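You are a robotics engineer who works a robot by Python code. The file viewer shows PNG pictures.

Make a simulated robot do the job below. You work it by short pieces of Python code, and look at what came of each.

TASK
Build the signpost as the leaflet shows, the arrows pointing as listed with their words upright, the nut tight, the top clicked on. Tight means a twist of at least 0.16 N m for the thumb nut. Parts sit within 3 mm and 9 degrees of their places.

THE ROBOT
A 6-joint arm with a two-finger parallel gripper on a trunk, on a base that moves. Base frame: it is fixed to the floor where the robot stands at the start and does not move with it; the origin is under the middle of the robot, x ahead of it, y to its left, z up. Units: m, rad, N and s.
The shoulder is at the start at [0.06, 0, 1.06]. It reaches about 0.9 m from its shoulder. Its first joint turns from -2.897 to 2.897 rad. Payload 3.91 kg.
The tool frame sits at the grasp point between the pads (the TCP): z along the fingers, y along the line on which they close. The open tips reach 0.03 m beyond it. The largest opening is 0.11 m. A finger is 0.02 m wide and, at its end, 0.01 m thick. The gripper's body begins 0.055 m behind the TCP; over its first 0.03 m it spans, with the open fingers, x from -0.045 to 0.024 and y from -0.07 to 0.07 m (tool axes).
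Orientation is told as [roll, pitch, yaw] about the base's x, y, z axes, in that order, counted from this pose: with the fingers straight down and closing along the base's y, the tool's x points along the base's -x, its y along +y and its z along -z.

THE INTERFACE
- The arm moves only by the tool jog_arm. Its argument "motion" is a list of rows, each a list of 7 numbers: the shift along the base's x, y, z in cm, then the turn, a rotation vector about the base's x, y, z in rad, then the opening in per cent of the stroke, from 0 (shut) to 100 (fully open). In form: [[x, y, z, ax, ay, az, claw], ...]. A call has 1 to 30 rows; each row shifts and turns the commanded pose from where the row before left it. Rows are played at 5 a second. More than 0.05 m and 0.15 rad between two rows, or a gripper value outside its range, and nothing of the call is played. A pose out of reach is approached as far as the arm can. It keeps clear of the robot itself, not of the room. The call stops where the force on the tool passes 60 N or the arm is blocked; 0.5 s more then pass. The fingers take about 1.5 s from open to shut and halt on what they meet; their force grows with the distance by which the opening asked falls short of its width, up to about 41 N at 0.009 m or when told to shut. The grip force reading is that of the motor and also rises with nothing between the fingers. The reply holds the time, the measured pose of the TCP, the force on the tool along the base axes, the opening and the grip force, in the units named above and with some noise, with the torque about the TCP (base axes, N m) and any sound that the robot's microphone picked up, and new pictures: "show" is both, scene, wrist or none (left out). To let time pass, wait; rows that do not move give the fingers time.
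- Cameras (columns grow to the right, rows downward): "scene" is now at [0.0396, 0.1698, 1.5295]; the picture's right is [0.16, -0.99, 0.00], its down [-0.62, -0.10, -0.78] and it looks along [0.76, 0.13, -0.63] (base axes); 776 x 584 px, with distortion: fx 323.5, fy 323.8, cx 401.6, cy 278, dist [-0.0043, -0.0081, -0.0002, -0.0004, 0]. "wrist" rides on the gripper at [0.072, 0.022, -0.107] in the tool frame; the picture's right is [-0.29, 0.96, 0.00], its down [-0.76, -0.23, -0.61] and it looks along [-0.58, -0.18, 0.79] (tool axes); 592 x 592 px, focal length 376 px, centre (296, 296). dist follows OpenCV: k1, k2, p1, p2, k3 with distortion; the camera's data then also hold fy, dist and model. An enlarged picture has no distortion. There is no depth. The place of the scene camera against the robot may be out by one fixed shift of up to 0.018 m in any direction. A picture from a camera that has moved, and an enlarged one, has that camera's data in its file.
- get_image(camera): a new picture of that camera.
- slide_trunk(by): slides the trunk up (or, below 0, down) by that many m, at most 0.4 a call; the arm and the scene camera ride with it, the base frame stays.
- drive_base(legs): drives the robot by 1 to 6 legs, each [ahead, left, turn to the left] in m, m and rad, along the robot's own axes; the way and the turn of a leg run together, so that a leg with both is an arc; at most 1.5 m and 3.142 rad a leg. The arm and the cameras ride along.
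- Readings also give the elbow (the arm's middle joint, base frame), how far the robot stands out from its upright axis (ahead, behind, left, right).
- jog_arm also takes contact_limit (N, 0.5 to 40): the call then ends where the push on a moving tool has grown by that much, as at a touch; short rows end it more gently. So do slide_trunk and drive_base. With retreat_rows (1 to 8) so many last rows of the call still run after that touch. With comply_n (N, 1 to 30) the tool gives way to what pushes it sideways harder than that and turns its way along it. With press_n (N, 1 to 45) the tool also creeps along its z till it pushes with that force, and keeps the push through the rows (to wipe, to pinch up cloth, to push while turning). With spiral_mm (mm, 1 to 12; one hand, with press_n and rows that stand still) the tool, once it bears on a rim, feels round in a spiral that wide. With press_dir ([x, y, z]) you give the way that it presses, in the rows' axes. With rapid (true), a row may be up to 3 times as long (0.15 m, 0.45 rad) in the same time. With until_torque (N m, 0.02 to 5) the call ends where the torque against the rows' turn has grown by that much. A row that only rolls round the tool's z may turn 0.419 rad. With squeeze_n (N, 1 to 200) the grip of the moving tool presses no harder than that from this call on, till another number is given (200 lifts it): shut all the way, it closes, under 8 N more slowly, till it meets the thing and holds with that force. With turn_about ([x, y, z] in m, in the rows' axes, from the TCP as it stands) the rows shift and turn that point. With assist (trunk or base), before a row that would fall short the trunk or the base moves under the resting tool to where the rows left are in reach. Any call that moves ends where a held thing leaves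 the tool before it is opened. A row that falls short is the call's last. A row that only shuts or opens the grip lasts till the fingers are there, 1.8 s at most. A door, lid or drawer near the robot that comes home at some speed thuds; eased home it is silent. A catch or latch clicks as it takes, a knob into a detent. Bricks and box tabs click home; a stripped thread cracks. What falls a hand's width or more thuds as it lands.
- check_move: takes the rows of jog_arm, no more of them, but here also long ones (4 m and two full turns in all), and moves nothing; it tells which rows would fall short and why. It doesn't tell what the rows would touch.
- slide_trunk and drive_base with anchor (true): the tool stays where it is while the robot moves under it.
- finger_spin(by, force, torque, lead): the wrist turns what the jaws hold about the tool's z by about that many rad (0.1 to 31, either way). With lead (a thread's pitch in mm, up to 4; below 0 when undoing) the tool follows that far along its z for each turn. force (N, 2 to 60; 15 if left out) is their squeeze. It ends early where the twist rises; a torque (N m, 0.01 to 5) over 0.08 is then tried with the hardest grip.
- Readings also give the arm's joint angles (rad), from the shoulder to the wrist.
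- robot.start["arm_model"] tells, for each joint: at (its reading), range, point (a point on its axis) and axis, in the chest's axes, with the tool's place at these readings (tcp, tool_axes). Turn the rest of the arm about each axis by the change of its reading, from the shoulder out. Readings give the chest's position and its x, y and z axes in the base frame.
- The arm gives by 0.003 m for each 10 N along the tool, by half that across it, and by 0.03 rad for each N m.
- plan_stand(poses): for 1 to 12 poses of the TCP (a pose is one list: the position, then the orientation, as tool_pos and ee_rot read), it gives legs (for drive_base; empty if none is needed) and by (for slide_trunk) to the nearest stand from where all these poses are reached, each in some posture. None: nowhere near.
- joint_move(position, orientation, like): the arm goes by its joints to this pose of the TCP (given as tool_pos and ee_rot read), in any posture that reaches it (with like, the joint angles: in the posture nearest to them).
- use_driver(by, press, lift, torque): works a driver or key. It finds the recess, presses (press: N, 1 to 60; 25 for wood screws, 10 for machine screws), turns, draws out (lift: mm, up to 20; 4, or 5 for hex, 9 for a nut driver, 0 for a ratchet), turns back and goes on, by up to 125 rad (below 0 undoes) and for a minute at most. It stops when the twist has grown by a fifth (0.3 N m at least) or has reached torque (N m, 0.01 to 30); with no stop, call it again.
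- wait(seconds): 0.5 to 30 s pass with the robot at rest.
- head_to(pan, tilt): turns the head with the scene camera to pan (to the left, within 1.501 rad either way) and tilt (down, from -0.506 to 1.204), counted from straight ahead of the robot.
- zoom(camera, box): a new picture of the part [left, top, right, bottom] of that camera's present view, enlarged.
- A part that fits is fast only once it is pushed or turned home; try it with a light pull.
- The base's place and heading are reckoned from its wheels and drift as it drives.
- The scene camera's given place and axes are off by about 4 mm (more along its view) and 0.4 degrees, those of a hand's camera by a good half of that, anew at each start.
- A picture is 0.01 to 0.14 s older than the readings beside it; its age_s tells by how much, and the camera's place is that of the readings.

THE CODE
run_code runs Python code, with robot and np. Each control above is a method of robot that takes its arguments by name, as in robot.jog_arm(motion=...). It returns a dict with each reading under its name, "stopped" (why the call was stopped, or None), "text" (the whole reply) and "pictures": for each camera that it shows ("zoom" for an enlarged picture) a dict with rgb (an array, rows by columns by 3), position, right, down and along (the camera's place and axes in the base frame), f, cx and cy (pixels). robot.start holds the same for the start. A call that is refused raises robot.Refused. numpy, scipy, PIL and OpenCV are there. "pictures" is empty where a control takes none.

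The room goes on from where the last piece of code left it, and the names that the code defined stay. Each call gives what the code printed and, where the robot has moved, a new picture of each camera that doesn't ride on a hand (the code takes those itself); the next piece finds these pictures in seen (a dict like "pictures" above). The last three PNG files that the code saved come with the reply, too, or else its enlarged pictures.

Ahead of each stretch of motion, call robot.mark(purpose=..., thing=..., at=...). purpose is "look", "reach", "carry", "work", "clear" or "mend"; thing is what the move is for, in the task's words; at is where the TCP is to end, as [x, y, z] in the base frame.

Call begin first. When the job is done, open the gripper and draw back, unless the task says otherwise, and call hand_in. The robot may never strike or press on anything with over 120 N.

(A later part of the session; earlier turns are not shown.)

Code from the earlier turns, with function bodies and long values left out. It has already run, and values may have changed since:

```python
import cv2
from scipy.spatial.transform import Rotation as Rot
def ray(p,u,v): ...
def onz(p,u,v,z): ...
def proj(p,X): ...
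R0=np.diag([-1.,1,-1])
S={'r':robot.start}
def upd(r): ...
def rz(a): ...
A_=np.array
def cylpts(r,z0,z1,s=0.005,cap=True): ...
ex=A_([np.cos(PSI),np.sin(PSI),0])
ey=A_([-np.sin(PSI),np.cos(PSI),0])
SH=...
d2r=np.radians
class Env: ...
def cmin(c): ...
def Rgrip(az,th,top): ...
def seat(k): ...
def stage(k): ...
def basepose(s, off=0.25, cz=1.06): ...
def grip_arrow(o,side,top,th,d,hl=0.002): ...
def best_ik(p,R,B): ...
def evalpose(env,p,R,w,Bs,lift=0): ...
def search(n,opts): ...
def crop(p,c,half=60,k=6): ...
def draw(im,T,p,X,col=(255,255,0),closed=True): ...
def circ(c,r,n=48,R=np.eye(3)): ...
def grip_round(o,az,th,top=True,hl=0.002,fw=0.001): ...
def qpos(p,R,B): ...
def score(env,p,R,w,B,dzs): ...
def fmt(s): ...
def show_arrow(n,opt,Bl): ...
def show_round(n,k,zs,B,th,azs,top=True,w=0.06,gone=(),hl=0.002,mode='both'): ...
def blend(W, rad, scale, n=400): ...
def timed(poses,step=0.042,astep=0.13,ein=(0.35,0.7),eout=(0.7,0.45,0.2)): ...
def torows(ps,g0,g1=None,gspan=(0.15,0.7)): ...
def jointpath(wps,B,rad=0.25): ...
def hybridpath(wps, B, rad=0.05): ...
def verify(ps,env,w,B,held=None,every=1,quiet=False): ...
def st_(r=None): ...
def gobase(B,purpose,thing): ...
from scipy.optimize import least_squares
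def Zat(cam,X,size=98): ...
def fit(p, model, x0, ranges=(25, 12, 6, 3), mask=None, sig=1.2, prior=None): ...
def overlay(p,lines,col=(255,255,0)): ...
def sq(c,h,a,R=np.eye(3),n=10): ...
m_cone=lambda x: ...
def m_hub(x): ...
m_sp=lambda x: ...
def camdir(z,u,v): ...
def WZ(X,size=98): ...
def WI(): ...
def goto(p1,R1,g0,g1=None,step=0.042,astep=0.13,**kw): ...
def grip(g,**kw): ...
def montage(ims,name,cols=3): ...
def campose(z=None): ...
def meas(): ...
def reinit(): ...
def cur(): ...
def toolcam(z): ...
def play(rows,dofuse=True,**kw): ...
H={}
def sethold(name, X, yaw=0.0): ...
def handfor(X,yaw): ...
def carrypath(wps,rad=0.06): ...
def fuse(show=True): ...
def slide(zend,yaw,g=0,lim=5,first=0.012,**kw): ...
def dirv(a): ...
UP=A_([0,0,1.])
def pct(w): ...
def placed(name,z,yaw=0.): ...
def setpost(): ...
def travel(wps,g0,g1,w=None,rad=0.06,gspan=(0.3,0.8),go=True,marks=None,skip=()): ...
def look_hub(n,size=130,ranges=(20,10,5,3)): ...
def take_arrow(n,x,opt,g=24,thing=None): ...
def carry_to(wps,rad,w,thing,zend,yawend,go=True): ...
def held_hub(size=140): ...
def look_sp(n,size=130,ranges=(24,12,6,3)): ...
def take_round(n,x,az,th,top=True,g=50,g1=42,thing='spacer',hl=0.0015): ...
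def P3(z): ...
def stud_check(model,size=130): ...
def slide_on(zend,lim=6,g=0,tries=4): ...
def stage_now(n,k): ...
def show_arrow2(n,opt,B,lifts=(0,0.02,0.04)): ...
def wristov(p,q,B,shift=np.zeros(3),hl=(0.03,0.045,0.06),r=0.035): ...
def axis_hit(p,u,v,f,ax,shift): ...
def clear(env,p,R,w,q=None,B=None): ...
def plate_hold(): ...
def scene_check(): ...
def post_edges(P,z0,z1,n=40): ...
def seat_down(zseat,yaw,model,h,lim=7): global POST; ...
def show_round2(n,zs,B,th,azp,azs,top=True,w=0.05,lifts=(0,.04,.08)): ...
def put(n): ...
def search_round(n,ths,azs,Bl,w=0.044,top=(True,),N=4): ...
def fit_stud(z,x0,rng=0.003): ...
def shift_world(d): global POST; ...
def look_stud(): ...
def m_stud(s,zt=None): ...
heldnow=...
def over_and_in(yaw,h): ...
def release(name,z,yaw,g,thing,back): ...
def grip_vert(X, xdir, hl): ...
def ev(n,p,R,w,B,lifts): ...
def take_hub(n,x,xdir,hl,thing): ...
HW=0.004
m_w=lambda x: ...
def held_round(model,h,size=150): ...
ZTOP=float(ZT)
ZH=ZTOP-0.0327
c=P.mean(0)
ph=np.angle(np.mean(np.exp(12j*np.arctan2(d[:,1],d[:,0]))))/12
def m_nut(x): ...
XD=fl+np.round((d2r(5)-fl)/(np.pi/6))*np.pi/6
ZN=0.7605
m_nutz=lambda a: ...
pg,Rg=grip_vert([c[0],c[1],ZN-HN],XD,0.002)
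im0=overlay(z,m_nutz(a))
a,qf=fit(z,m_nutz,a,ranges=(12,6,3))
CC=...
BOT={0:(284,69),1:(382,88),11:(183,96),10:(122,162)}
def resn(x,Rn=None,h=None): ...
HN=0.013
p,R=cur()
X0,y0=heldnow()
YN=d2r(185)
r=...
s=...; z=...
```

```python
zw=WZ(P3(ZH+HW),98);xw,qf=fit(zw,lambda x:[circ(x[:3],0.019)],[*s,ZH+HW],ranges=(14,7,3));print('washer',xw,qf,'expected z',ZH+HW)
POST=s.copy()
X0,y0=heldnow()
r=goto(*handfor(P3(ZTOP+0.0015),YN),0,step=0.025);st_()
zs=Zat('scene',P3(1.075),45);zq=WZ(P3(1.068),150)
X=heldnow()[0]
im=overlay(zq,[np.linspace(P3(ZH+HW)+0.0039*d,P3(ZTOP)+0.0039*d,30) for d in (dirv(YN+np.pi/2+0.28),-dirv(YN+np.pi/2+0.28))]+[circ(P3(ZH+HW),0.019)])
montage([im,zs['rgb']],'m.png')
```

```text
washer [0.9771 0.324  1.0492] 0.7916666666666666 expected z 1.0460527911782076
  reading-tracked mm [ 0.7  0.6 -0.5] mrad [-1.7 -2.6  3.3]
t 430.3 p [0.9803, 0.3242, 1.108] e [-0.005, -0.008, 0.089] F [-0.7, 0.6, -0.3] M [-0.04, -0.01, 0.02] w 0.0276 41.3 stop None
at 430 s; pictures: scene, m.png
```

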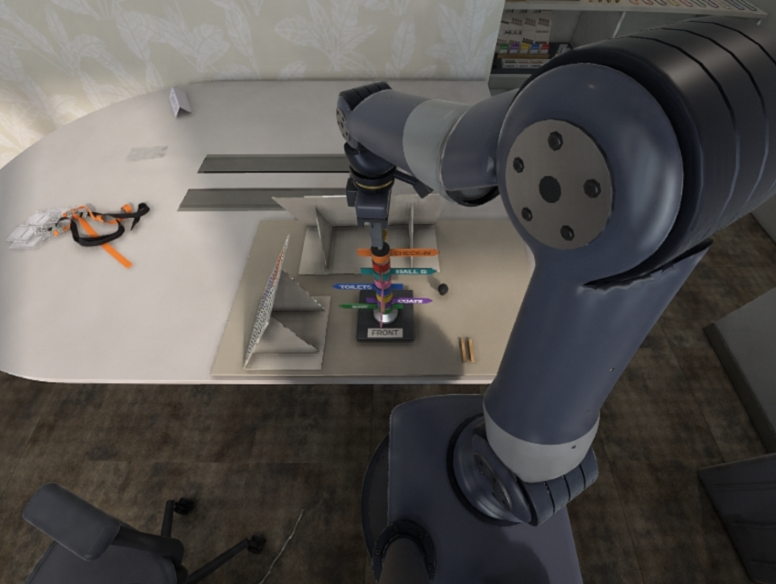

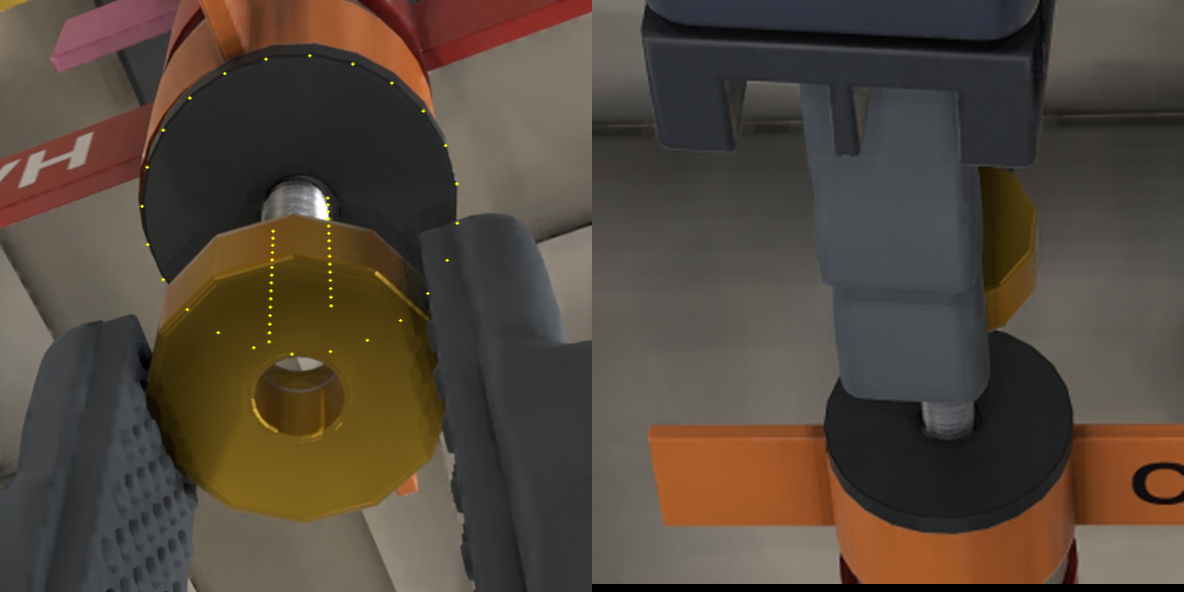

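```python
def onplane(p,u,v,X0,n):
    o,d=ray(p,u,v);return o+d*((A_(X0)-o)@n)/(d@n)
a=onz(zs,949-592+92,421,ZH+HW);print('stud base',a)
b=onplane(zs,1036.5-592+92,235,a,ey);print('nut flat',b,'nut centre - stud along ex, mm',((b-a)@ex+0.0145)*1000)
zq=WZ(P3(1.082),98);X=heldnow()[0]
im,T=crop(zq,proj(zq,X+HN*UP-0.003*UP)[0],98,3)
for l,col in [(m_stud(POST)[0],(255,0,0)),(m_stud(POST)[1],(255,0,0)),(circ(X+HN*UP,0.0043),(255,255,0)),(circ(X,0.0043),(0,255,255)),(circ(X+0.003*UP,0.0043),(0,255,0))]:
    for u,v in (proj(zq,l)-A_(T[:2])+0.5)*3-0.5: cv2.circle(im,(int(u),int(v)),1,col,-1)
montage([im,crop(zq,proj(zq,X+HN*UP-0.003*UP)[0],98,3)[0]],'m.png')
```

```text
stud base [0.9737 0.3217 1.0461]
nut flat [0.9591 0.3196 1.0881] nut centre - stud along ex, mm -0.29733640941388173
at 430 s; pictures: m.png
```

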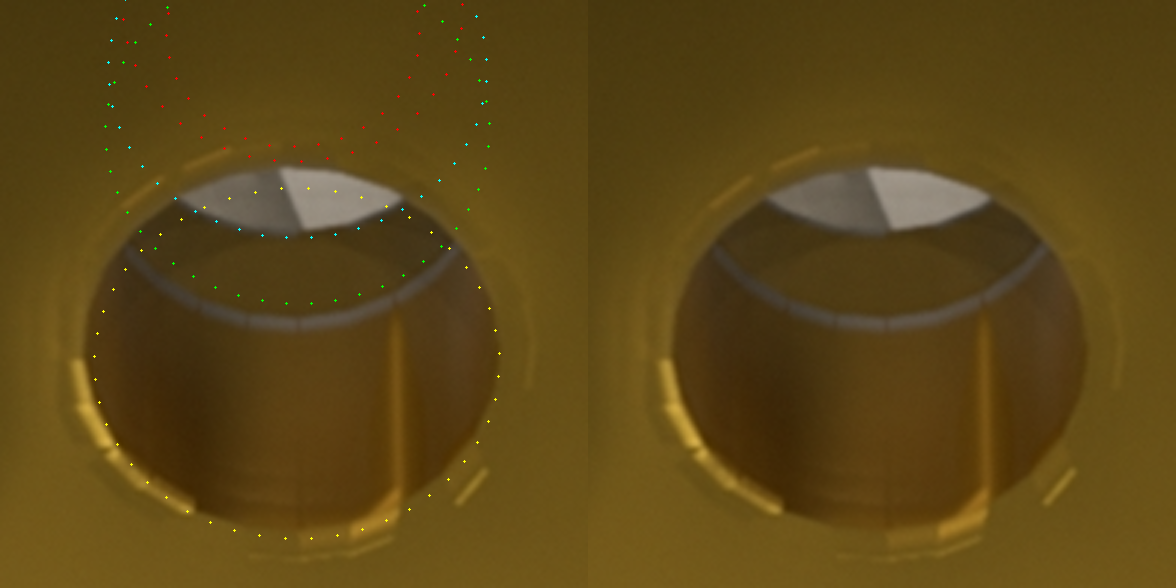

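```python
robot.mark(purpose='work',thing='thumb nut',at=handfor(P3(ZH+HW),YN)[0].tolist())
d=0.0003*ex*100
r=play([[d[0],d[1],-0.05,0,0,0,0]]+[[0,0,-0.15,0,0,0,0]]*5,contact_limit=3);st_();print(r['text'][-400:]);print(heldnow(),ZTOP)
zq=WZ(P3(1.078),130);zs=Zat('scene',P3(1.075),45)
montage([zq['rgb'],zs['rgb']],'m.png')
```

```text
reading-tracked mm [0.4 0.6 0.7] mrad [-0.4 -0.7 -2. ]
t 431.8 p [0.9797, 0.3243, 1.1] e [-0.005, -0.006, 0.086] F [1.7, -1.6, 0.3] M [-0.02, -0.06, 0.05] w 0.0276 40.5 stop None
, 1.213, -1.009]
elbow: [0.7933, 0.5685, 1.4446]
joints allow a turn about the tool's z of: [4.014, -1.92]
trunk travel left (down, up): [-0.54, 0.05]
robot x, y, heading: [0.7166, 0.711, -1.424]
stands out: [0.481, 0.296, 0.296, 0.296]
chest position: [0.7197, 0.7132, 1.0997]
chest axes: [[0.1461, -0.9893, -0.0006], [0.9893, 0.1461, -0.0009], [0.001, -0.0004, 1.0]]
head pan, tilt: [-0.002, 0.979]
(array([0.979 , 0.3235, 1.0683]), np.float64(3.230157793402885)) 1.0747527911782075
at 432 s; pictures: scene, m.png
```

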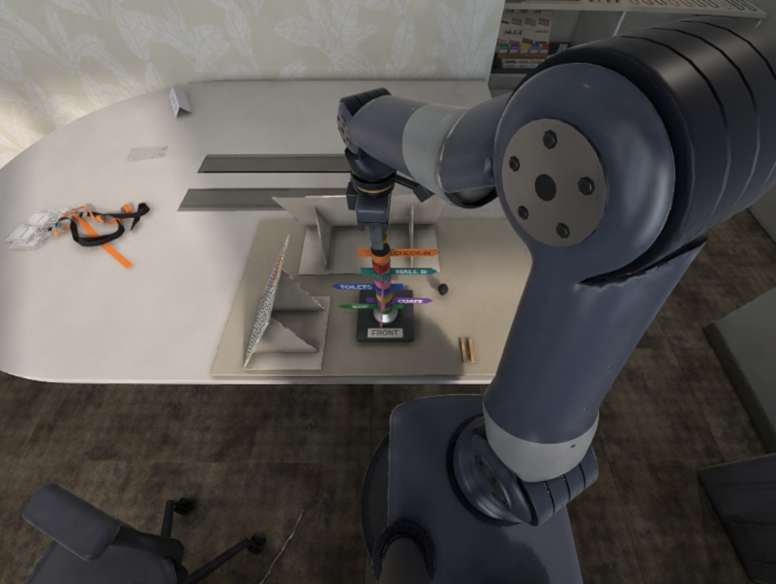

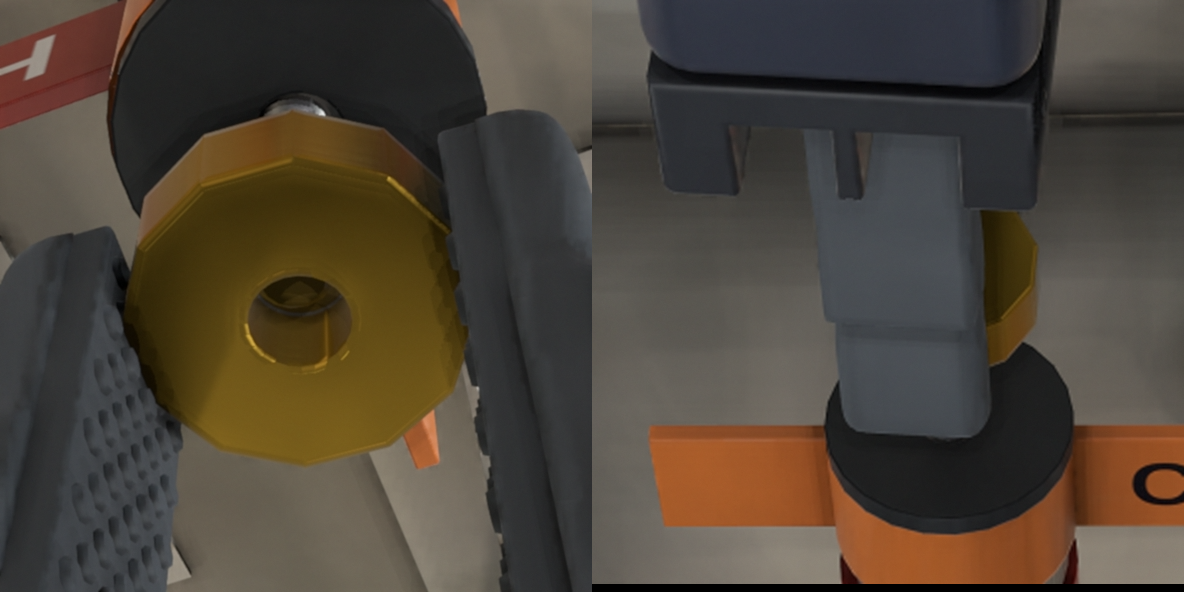

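```python
r=play([[0.03,-0.03,-0.05,0,0,0,0]]+[[0,0,-0.15,0,0,0,0]]*8,contact_limit=3.5);st_();print(r['text'][-300:]);print(heldnow(),ZTOP)
zq=WZ(P3(1.072),130);zs=Zat('scene',P3(1.07),45)
montage([zq['rgb'],zs['rgb']],'m.png')
```

```text
reading-tracked mm [ 0.2  0.2 -0.1] mrad [ 0.  -0.2 -0.4]
t 434.1 p [0.9803, 0.3236, 1.0878] e [-0.006, -0.007, 0.086] F [0.2, -0.1, -0.4] M [-0.07, 0.02, 0.04] w 0.0276 41.2 stop None
-1.92]
trunk travel left (down, up): [-0.54, 0.05]
robot x, y, heading: [0.7166, 0.711, -1.424]
stands out: [0.481, 0.296, 0.296, 0.296]
chest position: [0.7196, 0.7133, 1.0997]
chest axes: [[0.1461, -0.9893, -0.0005], [0.9893, 0.1461, -0.0009], [0.001, -0.0004, 1.0]]
head pan, tilt: [-0.002, 0.979]
(array([0.9794, 0.3233, 1.0558]), np.float64(3.229735815855305)) 1.0747527911782075
at 434 s; pictures: scene, m.png
```

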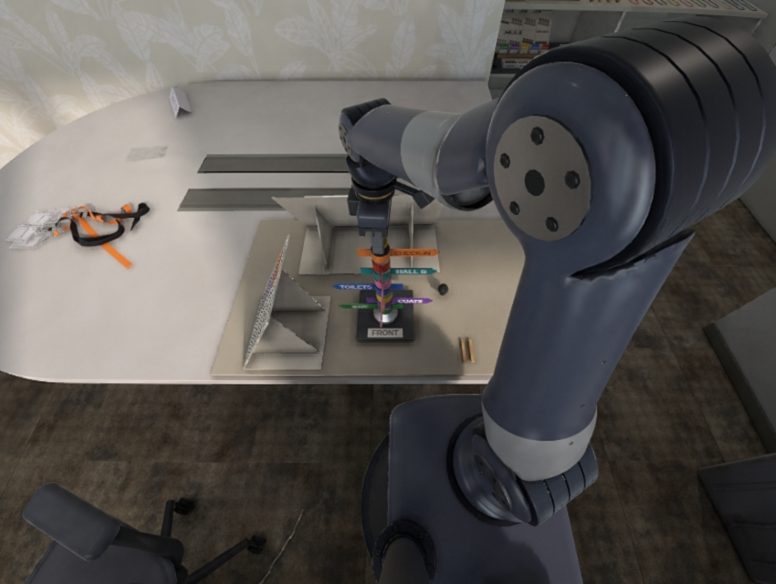

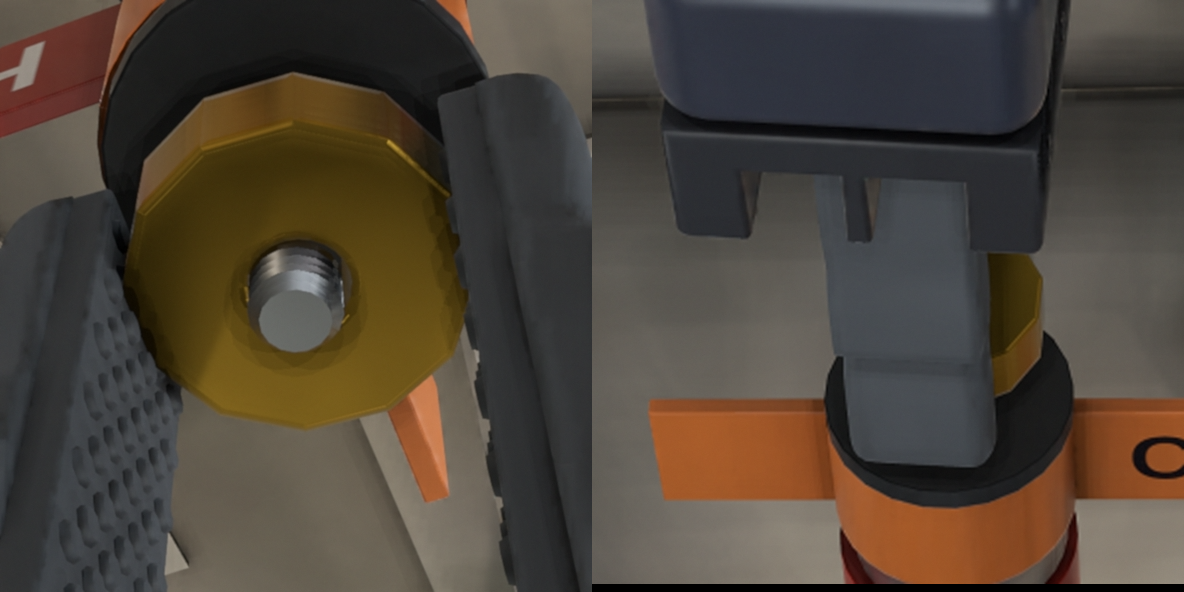

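```python
print(cur())
print(H)
```

```text
(array([0.9808, 0.3236, 1.0876]), array([[-0.9963, -0.0859,  0.0077],
       [-0.0859,  0.9963, -0.004 ],
       [-0.0073, -0.0046, -1.    ]]))
{'name': 'nut', 'c': array([ 0.0017, -0.    ,  0.0318]), 'R': array([[ 1.    , -0.0021, -0.004 ],
       [-0.0022, -1.    , -0.0022],
       [-0.004 ,  0.0022, -1.    ]]), 'pts': array([[ 0.0167, -0.    ,  0.0317],
       [ 0.0161, -0.0043,  0.0318],
       [ 0.0143, -0.0081,  0.0318],
       [ 0.0115, -0.0114,  0.0318],
       [ 0.0079, -0.0137,  0.0318],
       [ 0.0038, -0.0149,  0.0318],
       [-0.0005, -0.0148,  0.0318],
       [-0.0046, -0.0136,  0.0319],
       [-0.0081, -0.0113,  0.0319],
       [-0.0109, -0.0081,  0.0319],
       [-0.0127, -0.0042,  0.0319],
       [-0.0133,  0.    ,  0.0319],
       [-0.0127,  0.0043,  0.0318],
       [-0.0109,  0.0081,  0.0318],
       [-0.0081,  0.0114,  0.0318],
       [-0.0045,  0.0137,  0.0318],
       [-0.0004,  0.0149,  0.0318],
       [ 0.0039,  0.0148,  0.0318],
       [ 0.008 ,  0.0136,  0.0317],
       [ 0.0115,  0.0113,  0.0317],
       [ 0.0143,  0.0081,  0.0317],
       [ 0.0161,  0.0042,  0.0317],
       [ 0.0167, -0.    ,  0.0274],
       [ 0.0161, -0.0043,  0.0274],
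       [ 0.0143, -0.0081,  0.0274],
       [ 0.0115, -0.0114,  0.0275],
       [ 0.0079, -0.0137,  0.0275],
       [ 0.0038, -0.0149,  0.0275],
       [-0.0005, -0.0149,  0.0275],
       [-0.0046, -0.0136,  0.0275],
       [-0.0082, -0.0113,  0.0275],
       [-0.011 , -0.0081,  0.0275],
       [-0.0127, -0.0042,  0.0275],
       [-0.0133,  0.    ,  0.0275],
       [-0.0127,  0.0042,  0.0275],
       [-0.0109,  0.0081,  0.0275],
       [-0.0081,  0.0113,  0.0275],
       [-0.0045,  0.0136,  0.0275],
       [-0.0004,  0.0148,  0.0274],
       [ 0.0038,  0.0148,  0.0274],
       [ 0.0079,  0.0136,  0.0274],
       [ 0.0115,  0.0113,  0.0274],
       [ 0.0143,  0.0081,  0.0274],
       [ 0.0161,  0.0042,  0.0274],
       [ 0.0167, -0.0001,  0.0231],
       [ 0.016 , -0.0043,  0.0231],
       [ 0.0143, -0.0082,  0.0231],
       [ 0.0115, -0.0114,  0.0231],
       [ 0.0079, -0.0137,  0.0231],
       [ 0.0038, -0.0149,  0.0232],
       [-0.0005, -0.0149,  0.0232],
       [-0.0046, -0.0137,  0.0232],
       [-0.0082, -0.0113,  0.0232],
       [-0.011 , -0.0081,  0.0232],
       [-0.0127, -0.0042,  0.0232],
       [-0.0133,  0.    ,  0.0232],
       [-0.0127,  0.0042,  0.0232],
       [-0.0109,  0.0081,  0.0232],
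       [-0.0081,  0.0113,  0.0231],
       [-0.0045,  0.0136,  0.0231],
       [-0.0004,  0.0148,  0.0231],
       [ 0.0038,  0.0148,  0.0231],
       [ 0.0079,  0.0136,  0.0231],
       [ 0.0115,  0.0113,  0.0231],
       [ 0.0143,  0.0081,  0.0231],
       [ 0.0161,  0.0042,  0.0231],
       [ 0.0166, -0.0001,  0.0187],
       [ 0.016 , -0.0043,  0.0188],
       [ 0.0142, -0.0082,  0.0188],
       [ 0.0114, -0.0114,  0.0188],
       [ 0.0078, -0.0137,  0.0188],
       [ 0.0038, -0.0149,  0.0188],
       [-0.0005, -0.0149,  0.0188],
       [-0.0046, -0.0137,  0.0189],
       [-0.0082, -0.0113,  0.0189],
       [-0.011 , -0.0081,  0.0189],
       [-0.0128, -0.0042,  0.0189],
       [-0.0134,  0.    ,  0.0189],
       [-0.0127,  0.0042,  0.0188],
       [-0.011 ,  0.0081,  0.0188],
       [-0.0082,  0.0113,  0.0188],
       [-0.0046,  0.0136,  0.0188],
       [-0.0005,  0.0148,  0.0188],
       [ 0.0038,  0.0148,  0.0188],
       [ 0.0079,  0.0136,  0.0187],
       [ 0.0115,  0.0113,  0.0187],
       [ 0.0143,  0.0081,  0.0187],
       [ 0.016 ,  0.0042,  0.0187],
       [ 0.0037, -0.    ,  0.0318],
       [ 0.0027, -0.0017,  0.0318],
       [ 0.0007, -0.0017,  0.0318],
       [-0.0003,  0.    ,  0.0318],
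       [ 0.0007,  0.0017,  0.0318],
       [ 0.0027,  0.0017,  0.0318],
       [ 0.0036, -0.    ,  0.0188],
       [ 0.0026, -0.0018,  0.0188],
       [ 0.0006, -0.0018,  0.0188],
       [-0.0004, -0.    ,  0.0188],
       [ 0.0007,  0.0017,  0.0188],
       [ 0.0027,  0.0017,  0.0188],
       [ 0.0087, -0.    ,  0.0318],
       [ 0.0078, -0.0035,  0.0318],
       [ 0.0052, -0.0061,  0.0318],
       [ 0.0017, -0.007 ,  0.0318],
       [-0.0018, -0.0061,  0.0318],
       [-0.0044, -0.0035,  0.0318],
       [-0.0053,  0.    ,  0.0318],
       [-0.0044,  0.0035,  0.0318],
       [-0.0018,  0.0061,  0.0318],
       [ 0.0017,  0.007 ,  0.0318],
       [ 0.0052,  0.0061,  0.0318],
       [ 0.0078,  0.0035,  0.0318],
       [ 0.0086, -0.    ,  0.0188],
       [ 0.0077, -0.0035,  0.0188],
       [ 0.0051, -0.0061,  0.0188],
       [ 0.0016, -0.007 ,  0.0188],
       [-0.0019, -0.0061,  0.0188],
       [-0.0044, -0.0035,  0.0188],
       [-0.0054, -0.    ,  0.0188],
       [-0.0044,  0.0035,  0.0188],
       [-0.0018,  0.006 ,  0.0188],
       [ 0.0017,  0.007 ,  0.0188],
       [ 0.0052,  0.006 ,  0.0188],
       [ 0.0077,  0.0035,  0.0188],
       [ 0.0137, -0.    ,  0.0318],
       [ 0.013 , -0.0039,  0.0318],
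       [ 0.0112, -0.0074,  0.0318],
       [ 0.0082, -0.0101,  0.0318],
       [ 0.0046, -0.0116,  0.0318],
       [ 0.0007, -0.012 ,  0.0318],
       [-0.0031, -0.011 ,  0.0318],
       [-0.0064, -0.0088,  0.0319],
       [-0.0089, -0.0057,  0.0319],
       [-0.0101, -0.0019,  0.0319],
       [-0.0101,  0.002 ,  0.0318],
       [-0.0088,  0.0057,  0.0318],
       [-0.0064,  0.0088,  0.0318],
       [-0.0031,  0.011 ,  0.0318],
       [ 0.0007,  0.012 ,  0.0318],
       [ 0.0047,  0.0116,  0.0318],
       [ 0.0083,  0.01  ,  0.0318],
       [ 0.0112,  0.0074,  0.0317],
       [ 0.0131,  0.0039,  0.0317],
       [ 0.0136, -0.0001,  0.0188],
       [ 0.013 , -0.0039,  0.0188],
       [ 0.0111, -0.0074,  0.0188],
       [ 0.0082, -0.0101,  0.0188],
       [ 0.0046, -0.0117,  0.0188],
       [ 0.0006, -0.012 ,  0.0188],
       [-0.0032, -0.011 ,  0.0188],
       [-0.0065, -0.0088,  0.0189],
       [-0.0089, -0.0057,  0.0189],
       [-0.0102, -0.002 ,  0.0189],
       [-0.0102,  0.002 ,  0.0188],
       [-0.0089,  0.0057,  0.0188],
       [-0.0065,  0.0088,  0.0188],
       [-0.0031,  0.011 ,  0.0188],
       [ 0.0007,  0.0119,  0.0188],
       [ 0.0046,  0.0116,  0.0188],
       [ 0.0082,  0.01  ,  0.0188],
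       [ 0.0111,  0.0073,  0.0187],
       [ 0.013 ,  0.0038,  0.0187]]), 'y0': np.float64(1.5707963267948966)}
at 434 s; pictures: none, as the robot has not moved
```

```python
X=A_([0.9794,0.3233,1.056])
a=Zat('scene',X,98);b=WZ(X,160)
montage([a['rgb'],b['rgb']],'m.png')
print(S['r']['text'][:1500])
```

```text
clock: 434.1
tool_pos: [0.9803, 0.3236, 1.0878]
ee_rot: [-0.006, -0.007, 0.086]
ft_force: [0.2, -0.1, -0.4]
moment: [-0.07, 0.02, 0.04]
grip_width: 0.0276
finger_force: 41.2
joint angles: [-0.503, 0.398, 0.0, 1.559, 0.003, 1.176, -1.011]
elbow: [0.7945, 0.5654, 1.4484]
joints allow a turn about the tool's z of: [4.014, -1.92]
trunk travel left (down, up): [-0.54, 0.05]
robot x, y, heading: [0.7166, 0.711, -1.424]
stands out: [0.481, 0.296, 0.296, 0.296]
chest position: [0.7196, 0.7133, 1.0997]
chest axes: [[0.1461, -0.9893, -0.0005], [0.9893, 0.1461, -0.0009], [0.001, -0.0004, 1.0]]
head pan, tilt: [-0.002, 0.979]
at 434 s; pictures: m.png
```

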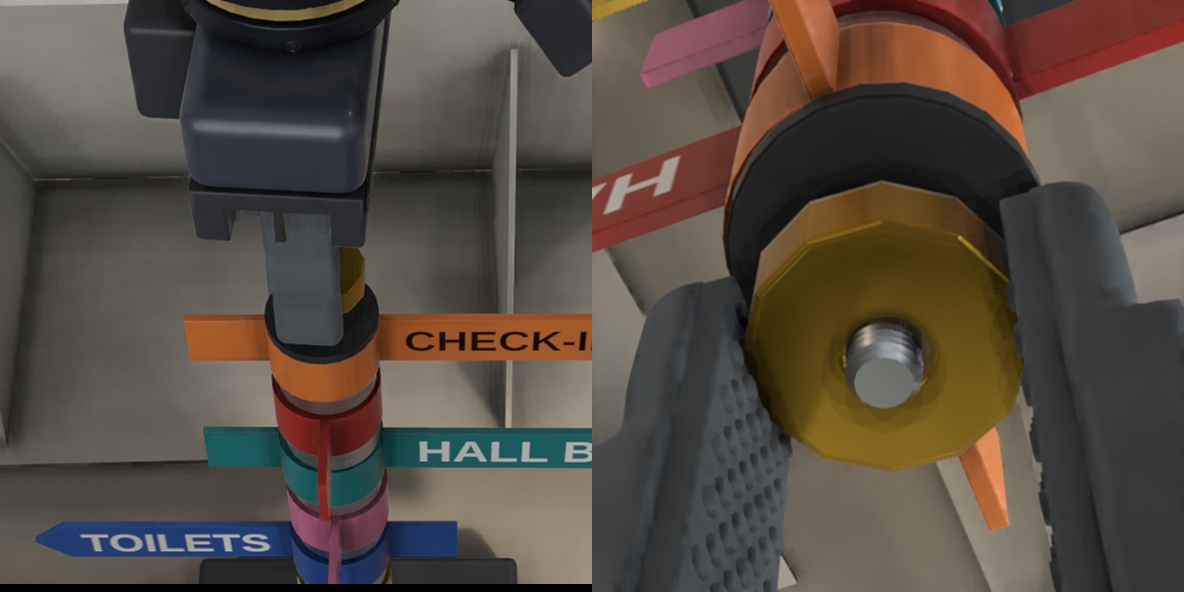

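```python
p,R=cur()
robot.mark(purpose='carry',thing='thumb nut',at=(p+[0,0,-0.0097]).tolist())
r=play([[0,0,-0.1,0,0,0,0]]*11,contact_limit=3.5)
st_();print(heldnow())
print(r['text'][:400])
X=A_([0.9794,0.3233,1.052])
a=Zat('scene',X,98);b=WZ(X,160)
montage([a['rgb'],b['rgb']],'m.png')
```

```text
STOPPED stopped in row 4: the force on the tool changed by as much as was asked; the commanded pose now lies on the row's line, as far along as the tool got
t 435.4 p [0.9797, 0.3233, 1.0844] e [-0.007, -0.007, 0.087] F [0.8, -1.1, -0.7] M [-0.06, -0.02, 0.01] w 0.0276 41.4 stop stopped in row 4: the force on the tool changed by as much as was asked; the commanded pose now lies on the row's line, as far along as the tool got
(array([0.9795, 0.3233, 1.0527]), np.float64(3.2316313151627405))
clock: 435.4
tool_pos: [0.9797, 0.3233, 1.0844]
ee_rot: [-0.007, -0.007, 0.087]
ft_force: [0.8, -1.1, -0.7]
moment: [-0.06, -0.02, 0.01]
grip_width: 0.0276
finger_force: 41.4
joint angles: [-0.503, 0.401, 0.0, 1.564, 0.003, 1.168, -1.011]
elbow: [0.7973, 0.564, 1.4442]
joints allow a turn about the tool's z of: [4.014, -1.92]
trunk travel left (down, up): [-0.54, 0.05]
robot x, y, heading: [0.7166
at 435 s; pictures: scene, m.png
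```

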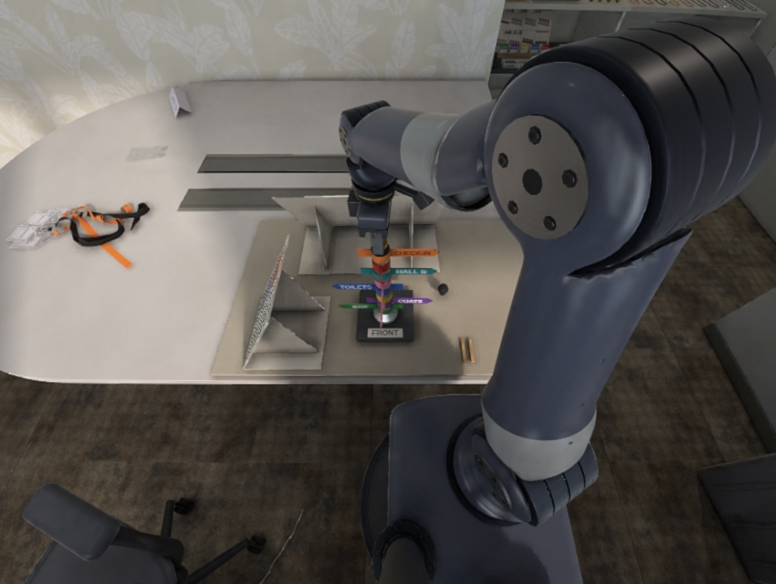

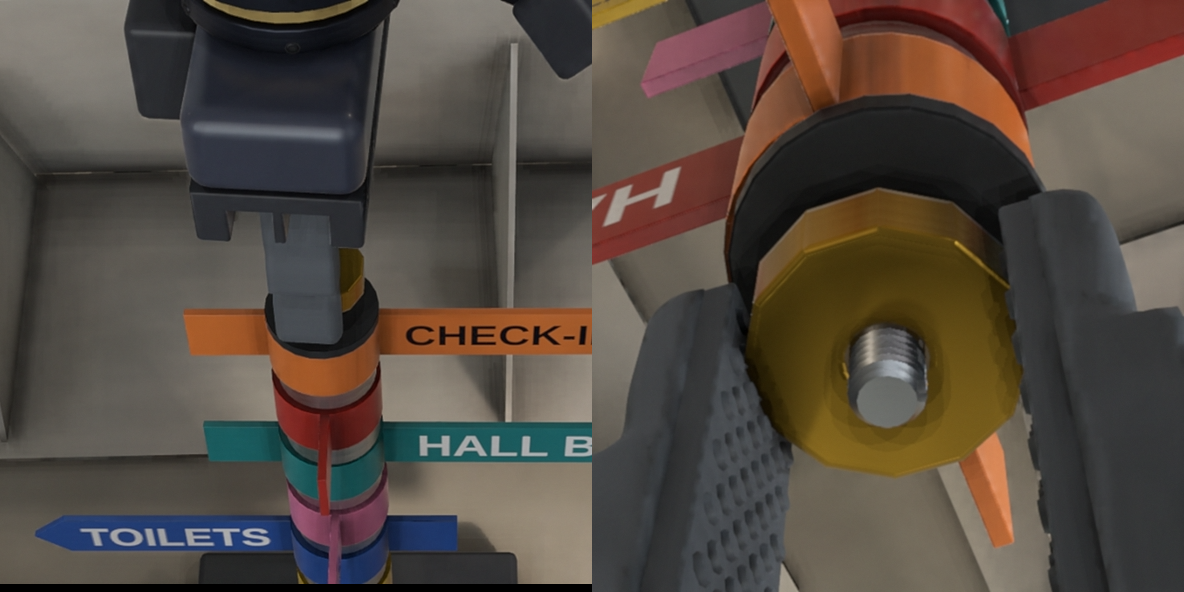

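```python
p,R=cur();Xn,_=heldnow()
STUD=A_([0.9795,0.3233])
robot.mark(purpose='work',thing='thumb nut',at=[STUD[0],STUD[1],p[2]-0.001])
ta=(Xn-p).tolist()
try:
    r=upd(robot.jog_arm(motion=[[0,0,0,0,0,-0.3,0]]*10,turn_about=ta,press_n=4,until_torque=0.15))
except robot.Refused as e:
    print('refused',e)
    r=upd(robot.jog_arm(motion=[[0,0,0,0,0,-0.14,0]]*21,turn_about=ta,press_n=4,until_torque=0.15))
reinit();st_();print(heldnow())
print(r['text'][:900])
X=A_([0.9794,0.3233,1.052])
a=Zat('scene',X,98);b=WZ(X,160)
montage([a['rgb'],b['rgb']],'m.png')
```

```text
t 437.9 p [0.9773, 0.3236, 1.0838] e [-0.001, -0.007, -2.917] F [-0.9, -0.6, 4.4] M [-0.01, -0.01, 0.06] w 0.0271 41.4 stop None
(array([0.9796, 0.3233, 1.0518]), np.float64(0.22749069299766034))
clock: 437.9
tool_pos: [0.9773, 0.3236, 1.0838]
ee_rot: [-0.001, -0.007, -2.917]
ft_force: [-0.9, -0.6, 4.4]
moment: [-0.01, -0.01, 0.06]
grip_width: 0.0271
finger_force: 41.4
joint angles: [-0.503, 0.407, 0.0, 1.557, -0.007, 1.182, 1.997]
elbow: [0.7985, 0.5641, 1.4454]
joints allow a turn about the tool's z of: [0.873, -4.887]
trunk travel left (down, up): [-0.54, 0.05]
robot x, y, heading: [0.7166, 0.711, -1.424]
stands out: [0.482, 0.296, 0.301, 0.296]
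chest position: [0.7195, 0.7134, 1.0997]
chest axes: [[0.1462, -0.9893, -0.0004], [0.9893, 0.1462, -0.0008], [0.0008, -0.0003, 1.0]]
head pan, tilt: [-0.002, 0.979]
at 438 s; pictures: scene, m.png
```

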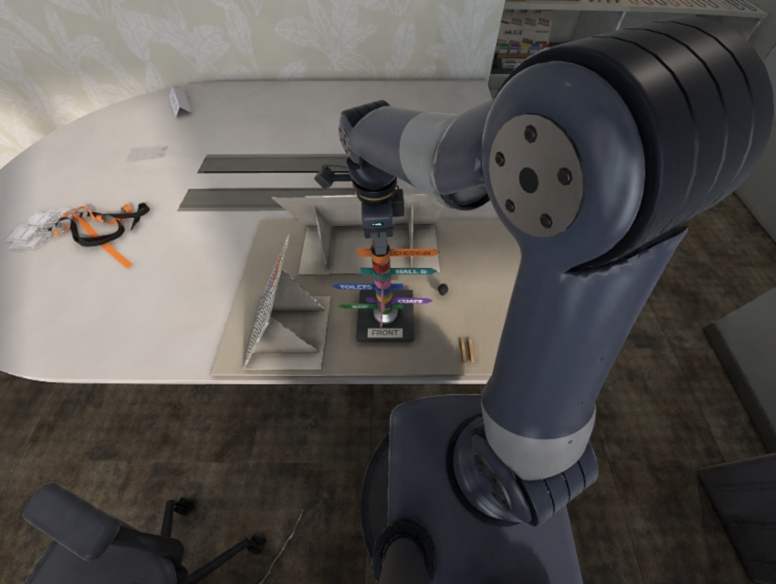

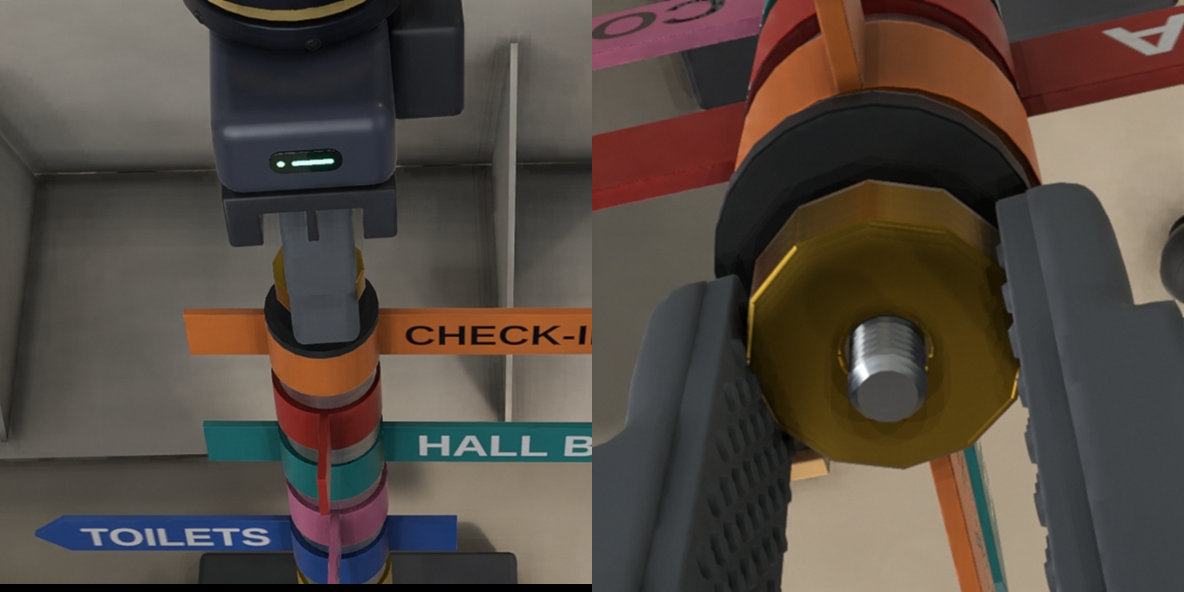

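```python
p,R=cur()
robot.mark(purpose='work',thing='thumb nut',at=[STUD[0],STUD[1],p[2]-0.001])
d=(STUD-p[:2])*100
R1=rz(-2.917+3.0)@R0
rows=[[0,0,0.13,0,0,0,34]]
n=8
rows+=[[0,0,0,0,0,0,34]]
print(d,p, Rot.from_matrix(R@R0.T).as_euler('xyz'))
r=upd(robot.jog_arm(motion=rows[:1]));st_()
reinit();p,R=cur();print(p)
d=(STUD-p[:2])*100
rows=[[d[0],d[1],0,0,0,0.14,34]]+[[0,0,0,0,0,0.36,34]]*8
r=play(rows);st_();print(cur()[0]);print(r['text'][:500])
X=A_([0.9794,0.3233,1.052])
a=Zat('scene',X,98);b=WZ(X,160)
montage([a['rgb'],b['rgb']],'m.png')
```

```text
[0.1309 0.0329] [0.9782 0.323  1.0836] [-0.0007 -0.0079 -2.9163]
t 438.4 p [0.9766, 0.3239, 1.0837] e [-0.001, -0.009, -2.919] F [0.9, -0.2, 0.0] M [0.0, 0.01, 0.0] w 0.0367 0.1 stop None
[0.9777 0.3235 1.0837]
  reading-tracked mm [ 0.5 -0.6  0.7] mrad [1.4 7.6 3.1]
t 440.7 p [0.9793, 0.3227, 1.0847] e [0.0, -0.001, 0.105] F [-0.5, 0.3, -0.1] M [0.01, -0.01, 0.03] w 0.0367 0.0 stop None
[0.9797 0.323  1.084 ]
clock: 440.7
tool_pos: [0.9793, 0.3227, 1.0847]
ee_rot: [0.0, -0.001, 0.105]
ft_force: [-0.5, 0.3, -0.1]
moment: [0.01, -0.01, 0.03]
grip_width: 0.0367
finger_force: 0.0
joint angles: [-0.501, 0.407, 0.0, 1.557, 0.002, 1.176, -1.03]
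elbow: [0.7985, 0.5641, 1.4454]
joints allow a turn about the tool's z of: [4.014, -1.92]
trunk travel left (down, up): [-0.54, 0.05]
robot x, y, heading: [0.7166, 0.711, -1.424]
stands out: [0.482, 0.296, 0.296, 0.296]
chest position: [0.7196, 0.7133, 1.0997]
chest
at 441 s; pictures: scene, m.png
```

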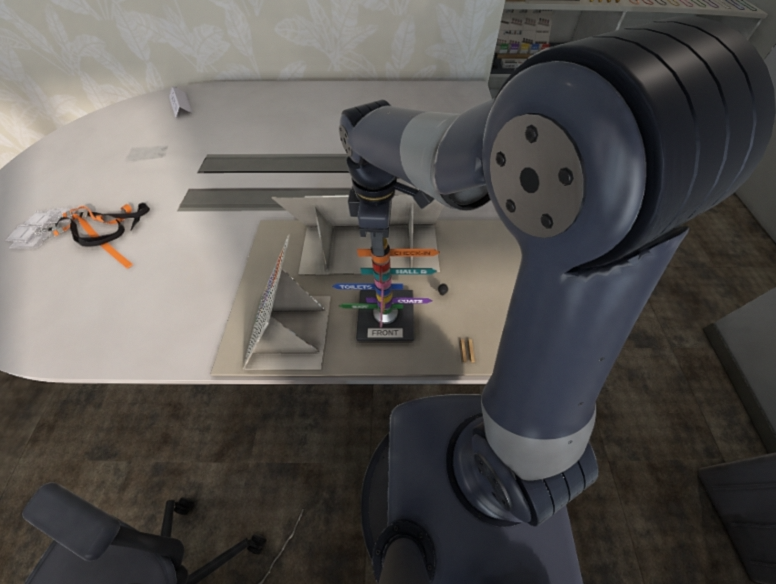

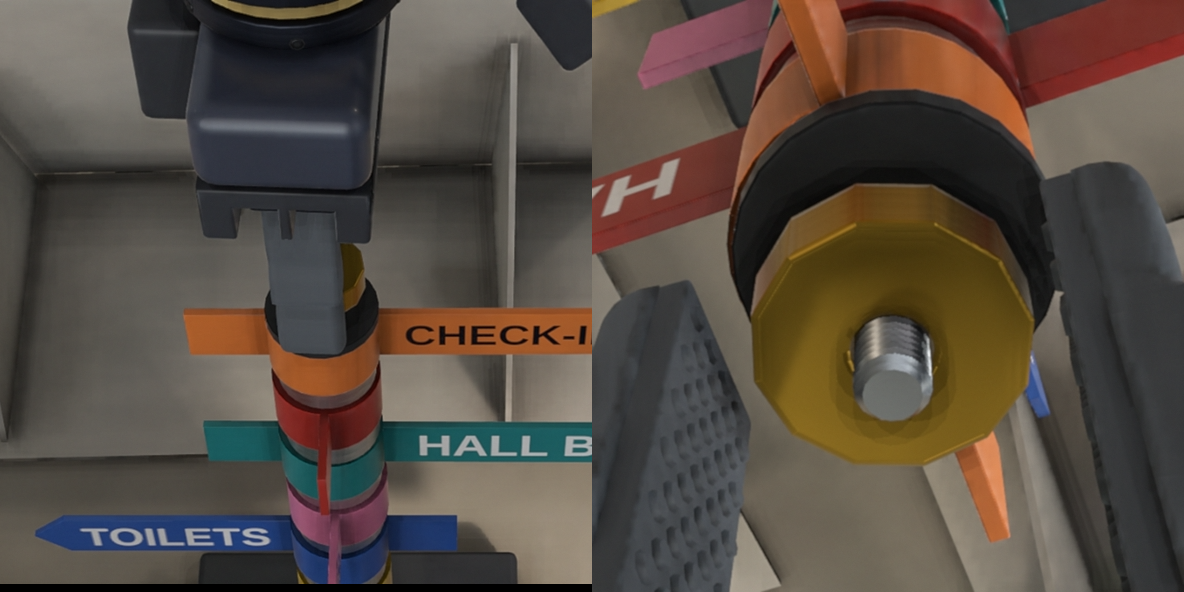

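```python
z0pic=a
p,R=cur()
robot.mark(purpose='work',thing='thumb nut',at=[STUD[0],STUD[1],p[2]-0.0025])
r=upd(robot.finger_spin(by=12.6,force=15,torque=0.22,lead=1.25))
print(r['text'][:1200]);reinit()
X=A_([0.9794,0.3233,1.052])
a=Zat('scene',X,98);b=WZ(X,160)
montage([a['rgb'],b['rgb']],'m.png')
```

```text
clock: 480.5
tool_pos: [0.9786, 0.3227, 1.0837]
ee_rot: [0.006, 0.009, -3.072]
ft_force: [0.4, 0.1, -0.1]
mean force: [-0.09, 0.52, -0.16]
moment: [0.05, -0.02, 0.02]
grip_width: 0.0435
finger_force: 0.0
joint angles: [-0.497, 0.403, 0.0, 1.567, 0.005, 1.161, 2.145]
elbow: [0.7959, 0.5633, 1.4439]
trunk travel left (down, up): [-0.54, 0.05]
robot x, y, heading: [0.7166, 0.711, -1.424]
stands out: [0.482, 0.296, 0.296, 0.296]
chest position: [0.7196, 0.7133, 1.0997]
chest axes: [[0.1462, -0.9893, -0.0005], [0.9893, 0.1462, -0.0009], [0.0009, -0.0004, 1.0]]
head pan, tilt: [-0.002, 0.979]
fingers rolled: 12.601
strokes: 5
at 481 s; pictures: scene, m.png
```

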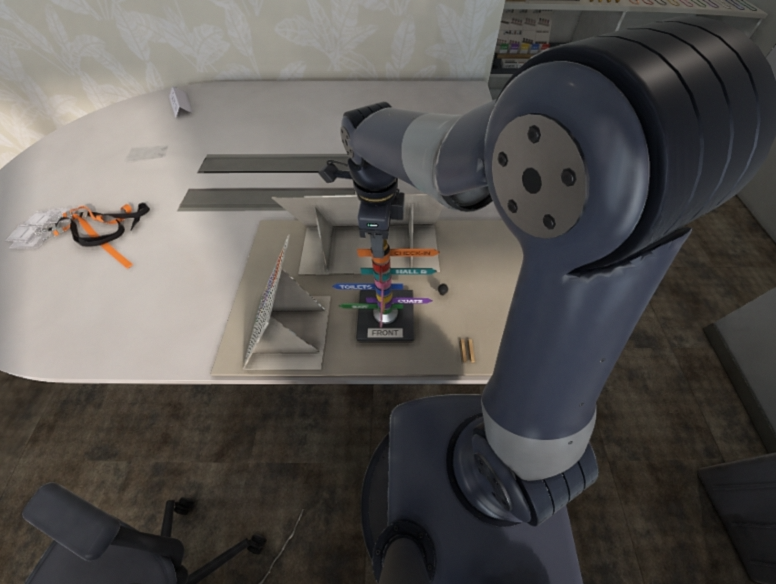

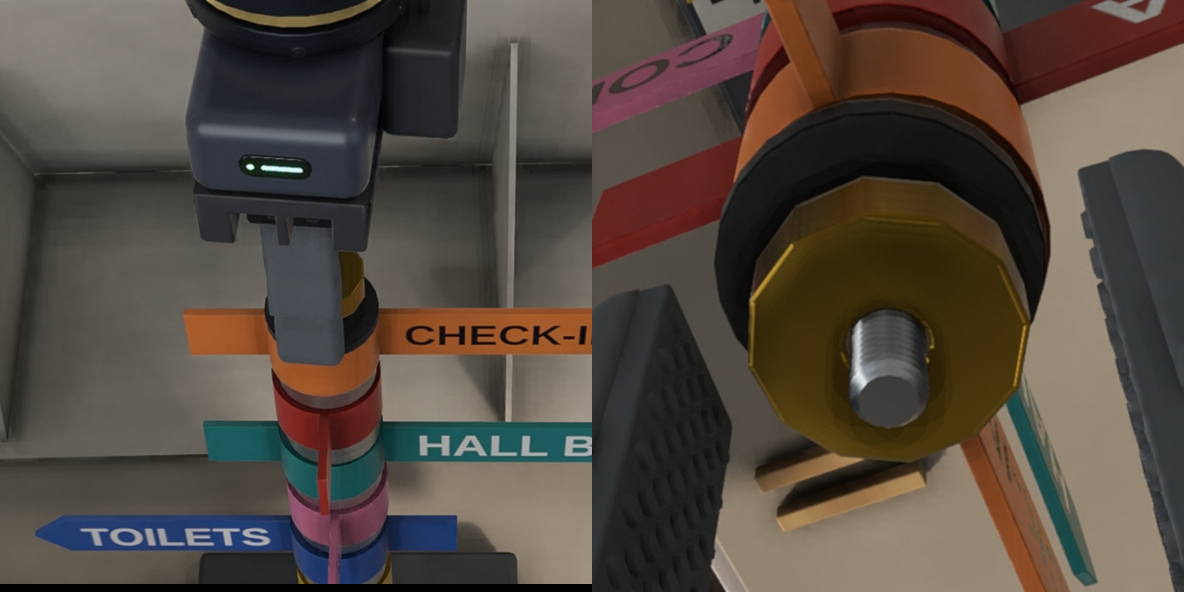

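```python
p,R=cur();print(p)
robot.mark(purpose='work',thing='thumb nut',at=[STUD[0],STUD[1],p[2]-0.0032])
r=upd(robot.finger_spin(by=24,force=15,torque=0.23,lead=1.25))
print(r['text'][:1400]);reinit();print(cur()[0])
X=A_([0.9794,0.3233,1.052])
a=Zat('scene',X,98);b=WZ(X,160)
montage([a['rgb'],b['rgb']],'m.png')
```

```text
[0.9788 0.3228 1.0831]
clock: 550.1
tool_pos: [0.9788, 0.3234, 1.0787]
ee_rot: [0.008, 0.008, 2.674]
ft_force: [-0.4, -0.6, 0.4]
mean force: [-0.07, -0.14, -0.34]
moment: [0.0, -0.02, 0.01]
grip_width: 0.0424
finger_force: 0.1
joint angles: [-0.504, 0.407, 0.0, 1.573, -0.005, 1.152, 2.691]
elbow: [0.7987, 0.5604, 1.4451]
trunk travel left (down, up): [-0.54, 0.05]
robot x, y, heading: [0.7166, 0.711, -1.424]
stands out: [0.508, 0.296, 0.296, 0.296]
chest position: [0.7196, 0.7133, 1.0997]
chest axes: [[0.1462, -0.9893, -0.0005], [0.9893, 0.1462, -0.0009], [0.0009, -0.0004, 1.0]]
head pan, tilt: [-0.002, 0.979]
fingers rolled: 19.373
strokes: 7
[0.9794 0.324  1.0786]
at 550 s; pictures: scene, m.png
```

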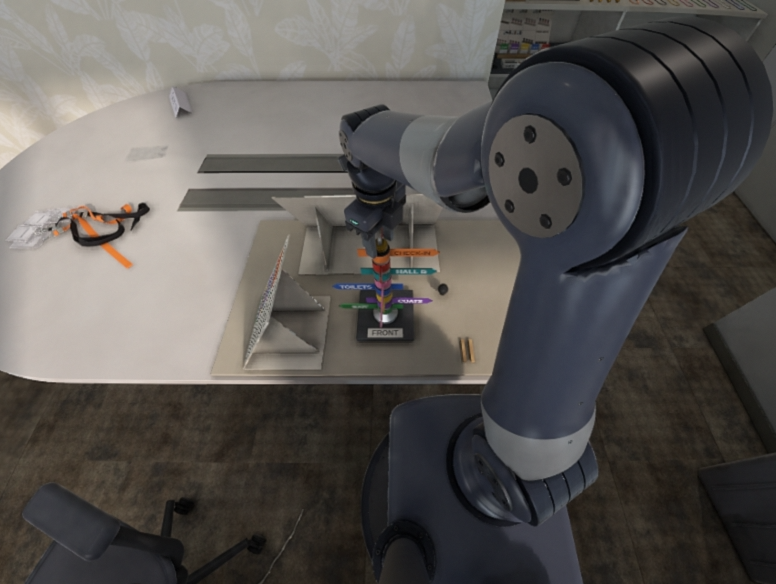

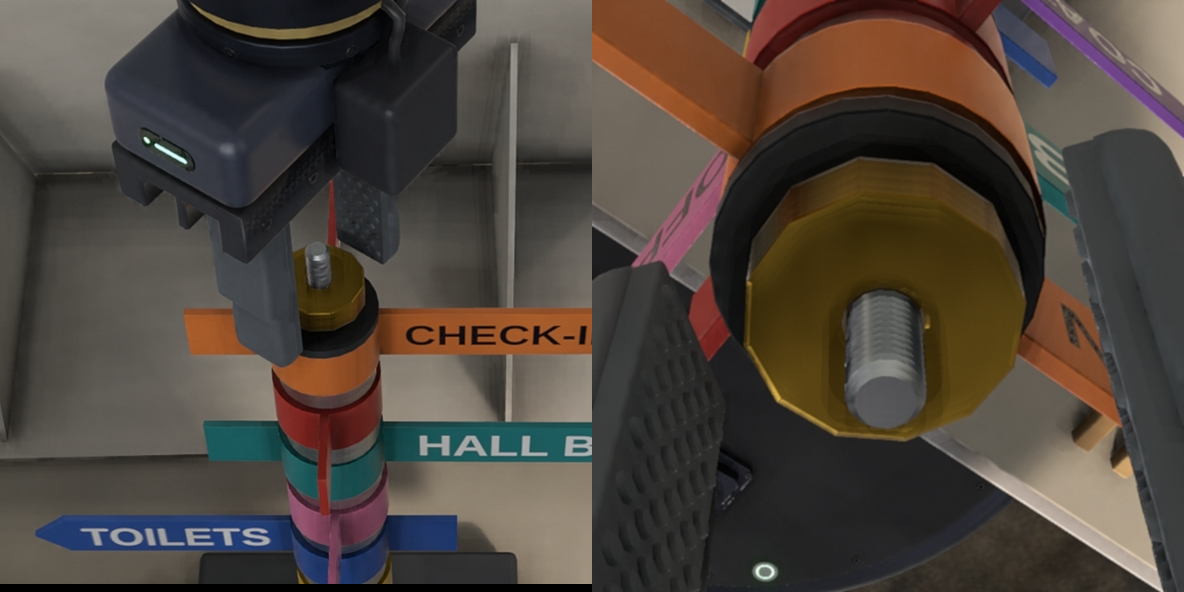

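```python
print({k:v for k,v in r.items() if k not in('pictures','text')})
print(r['text'][-600:])
```

```text
{'stopped': None, 'clock': 550.1, 'tool_pos': [0.9788, 0.3234, 1.0787], 'ee_rot': [0.008, 0.008, 2.674], 'ft_force': [-0.4, -0.6, 0.4], 'mean force': [-0.07, -0.14, -0.34], 'moment': [0.0, -0.02, 0.01], 'grip_width': 0.0424, 'finger_force': 0.1, 'joint angles': [-0.504, 0.407, 0.0, 1.573, -0.005, 1.152, 2.691], 'elbow': [0.7987, 0.5604, 1.4451], 'trunk travel left (down, up)': [-0.54, 0.05], 'robot x, y, heading': [0.7166, 0.711, -1.424], 'stands out': [0.508, 0.296, 0.296, 0.296], 'chest position': [0.7196, 0.7133, 1.0997], 'chest axes': [[0.1462, -0.9893, -0.0005], [0.9893, 0.1462, -0.0009], [0.0009, -0.0004, 1.0]], 'head pan, tilt': [-0.002, 0.979], 'fingers rolled': 19.373, 'strokes': 7}
88, 0.3234, 1.0787]
ee_rot: [0.008, 0.008, 2.674]
ft_force: [-0.4, -0.6, 0.4]
mean force: [-0.07, -0.14, -0.34]
moment: [0.0, -0.02, 0.01]
grip_width: 0.0424
finger_force: 0.1
joint angles: [-0.504, 0.407, 0.0, 1.573, -0.005, 1.152, 2.691]
elbow: [0.7987, 0.5604, 1.4451]
trunk travel left (down, up): [-0.54, 0.05]
robot x, y, heading: [0.7166, 0.711, -1.424]
stands out: [0.508, 0.296, 0.296, 0.296]
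chest position: [0.7196, 0.7133, 1.0997]
chest axes: [[0.1462, -0.9893, -0.0005], [0.9893, 0.1462, -0.0009], [0.0009, -0.0004, 1.0]]
head pan, tilt: [-0.002, 0.979]
fingers rolled: 19.373
strokes: 7
at 550 s; pictures: none, as the robot has not moved
```

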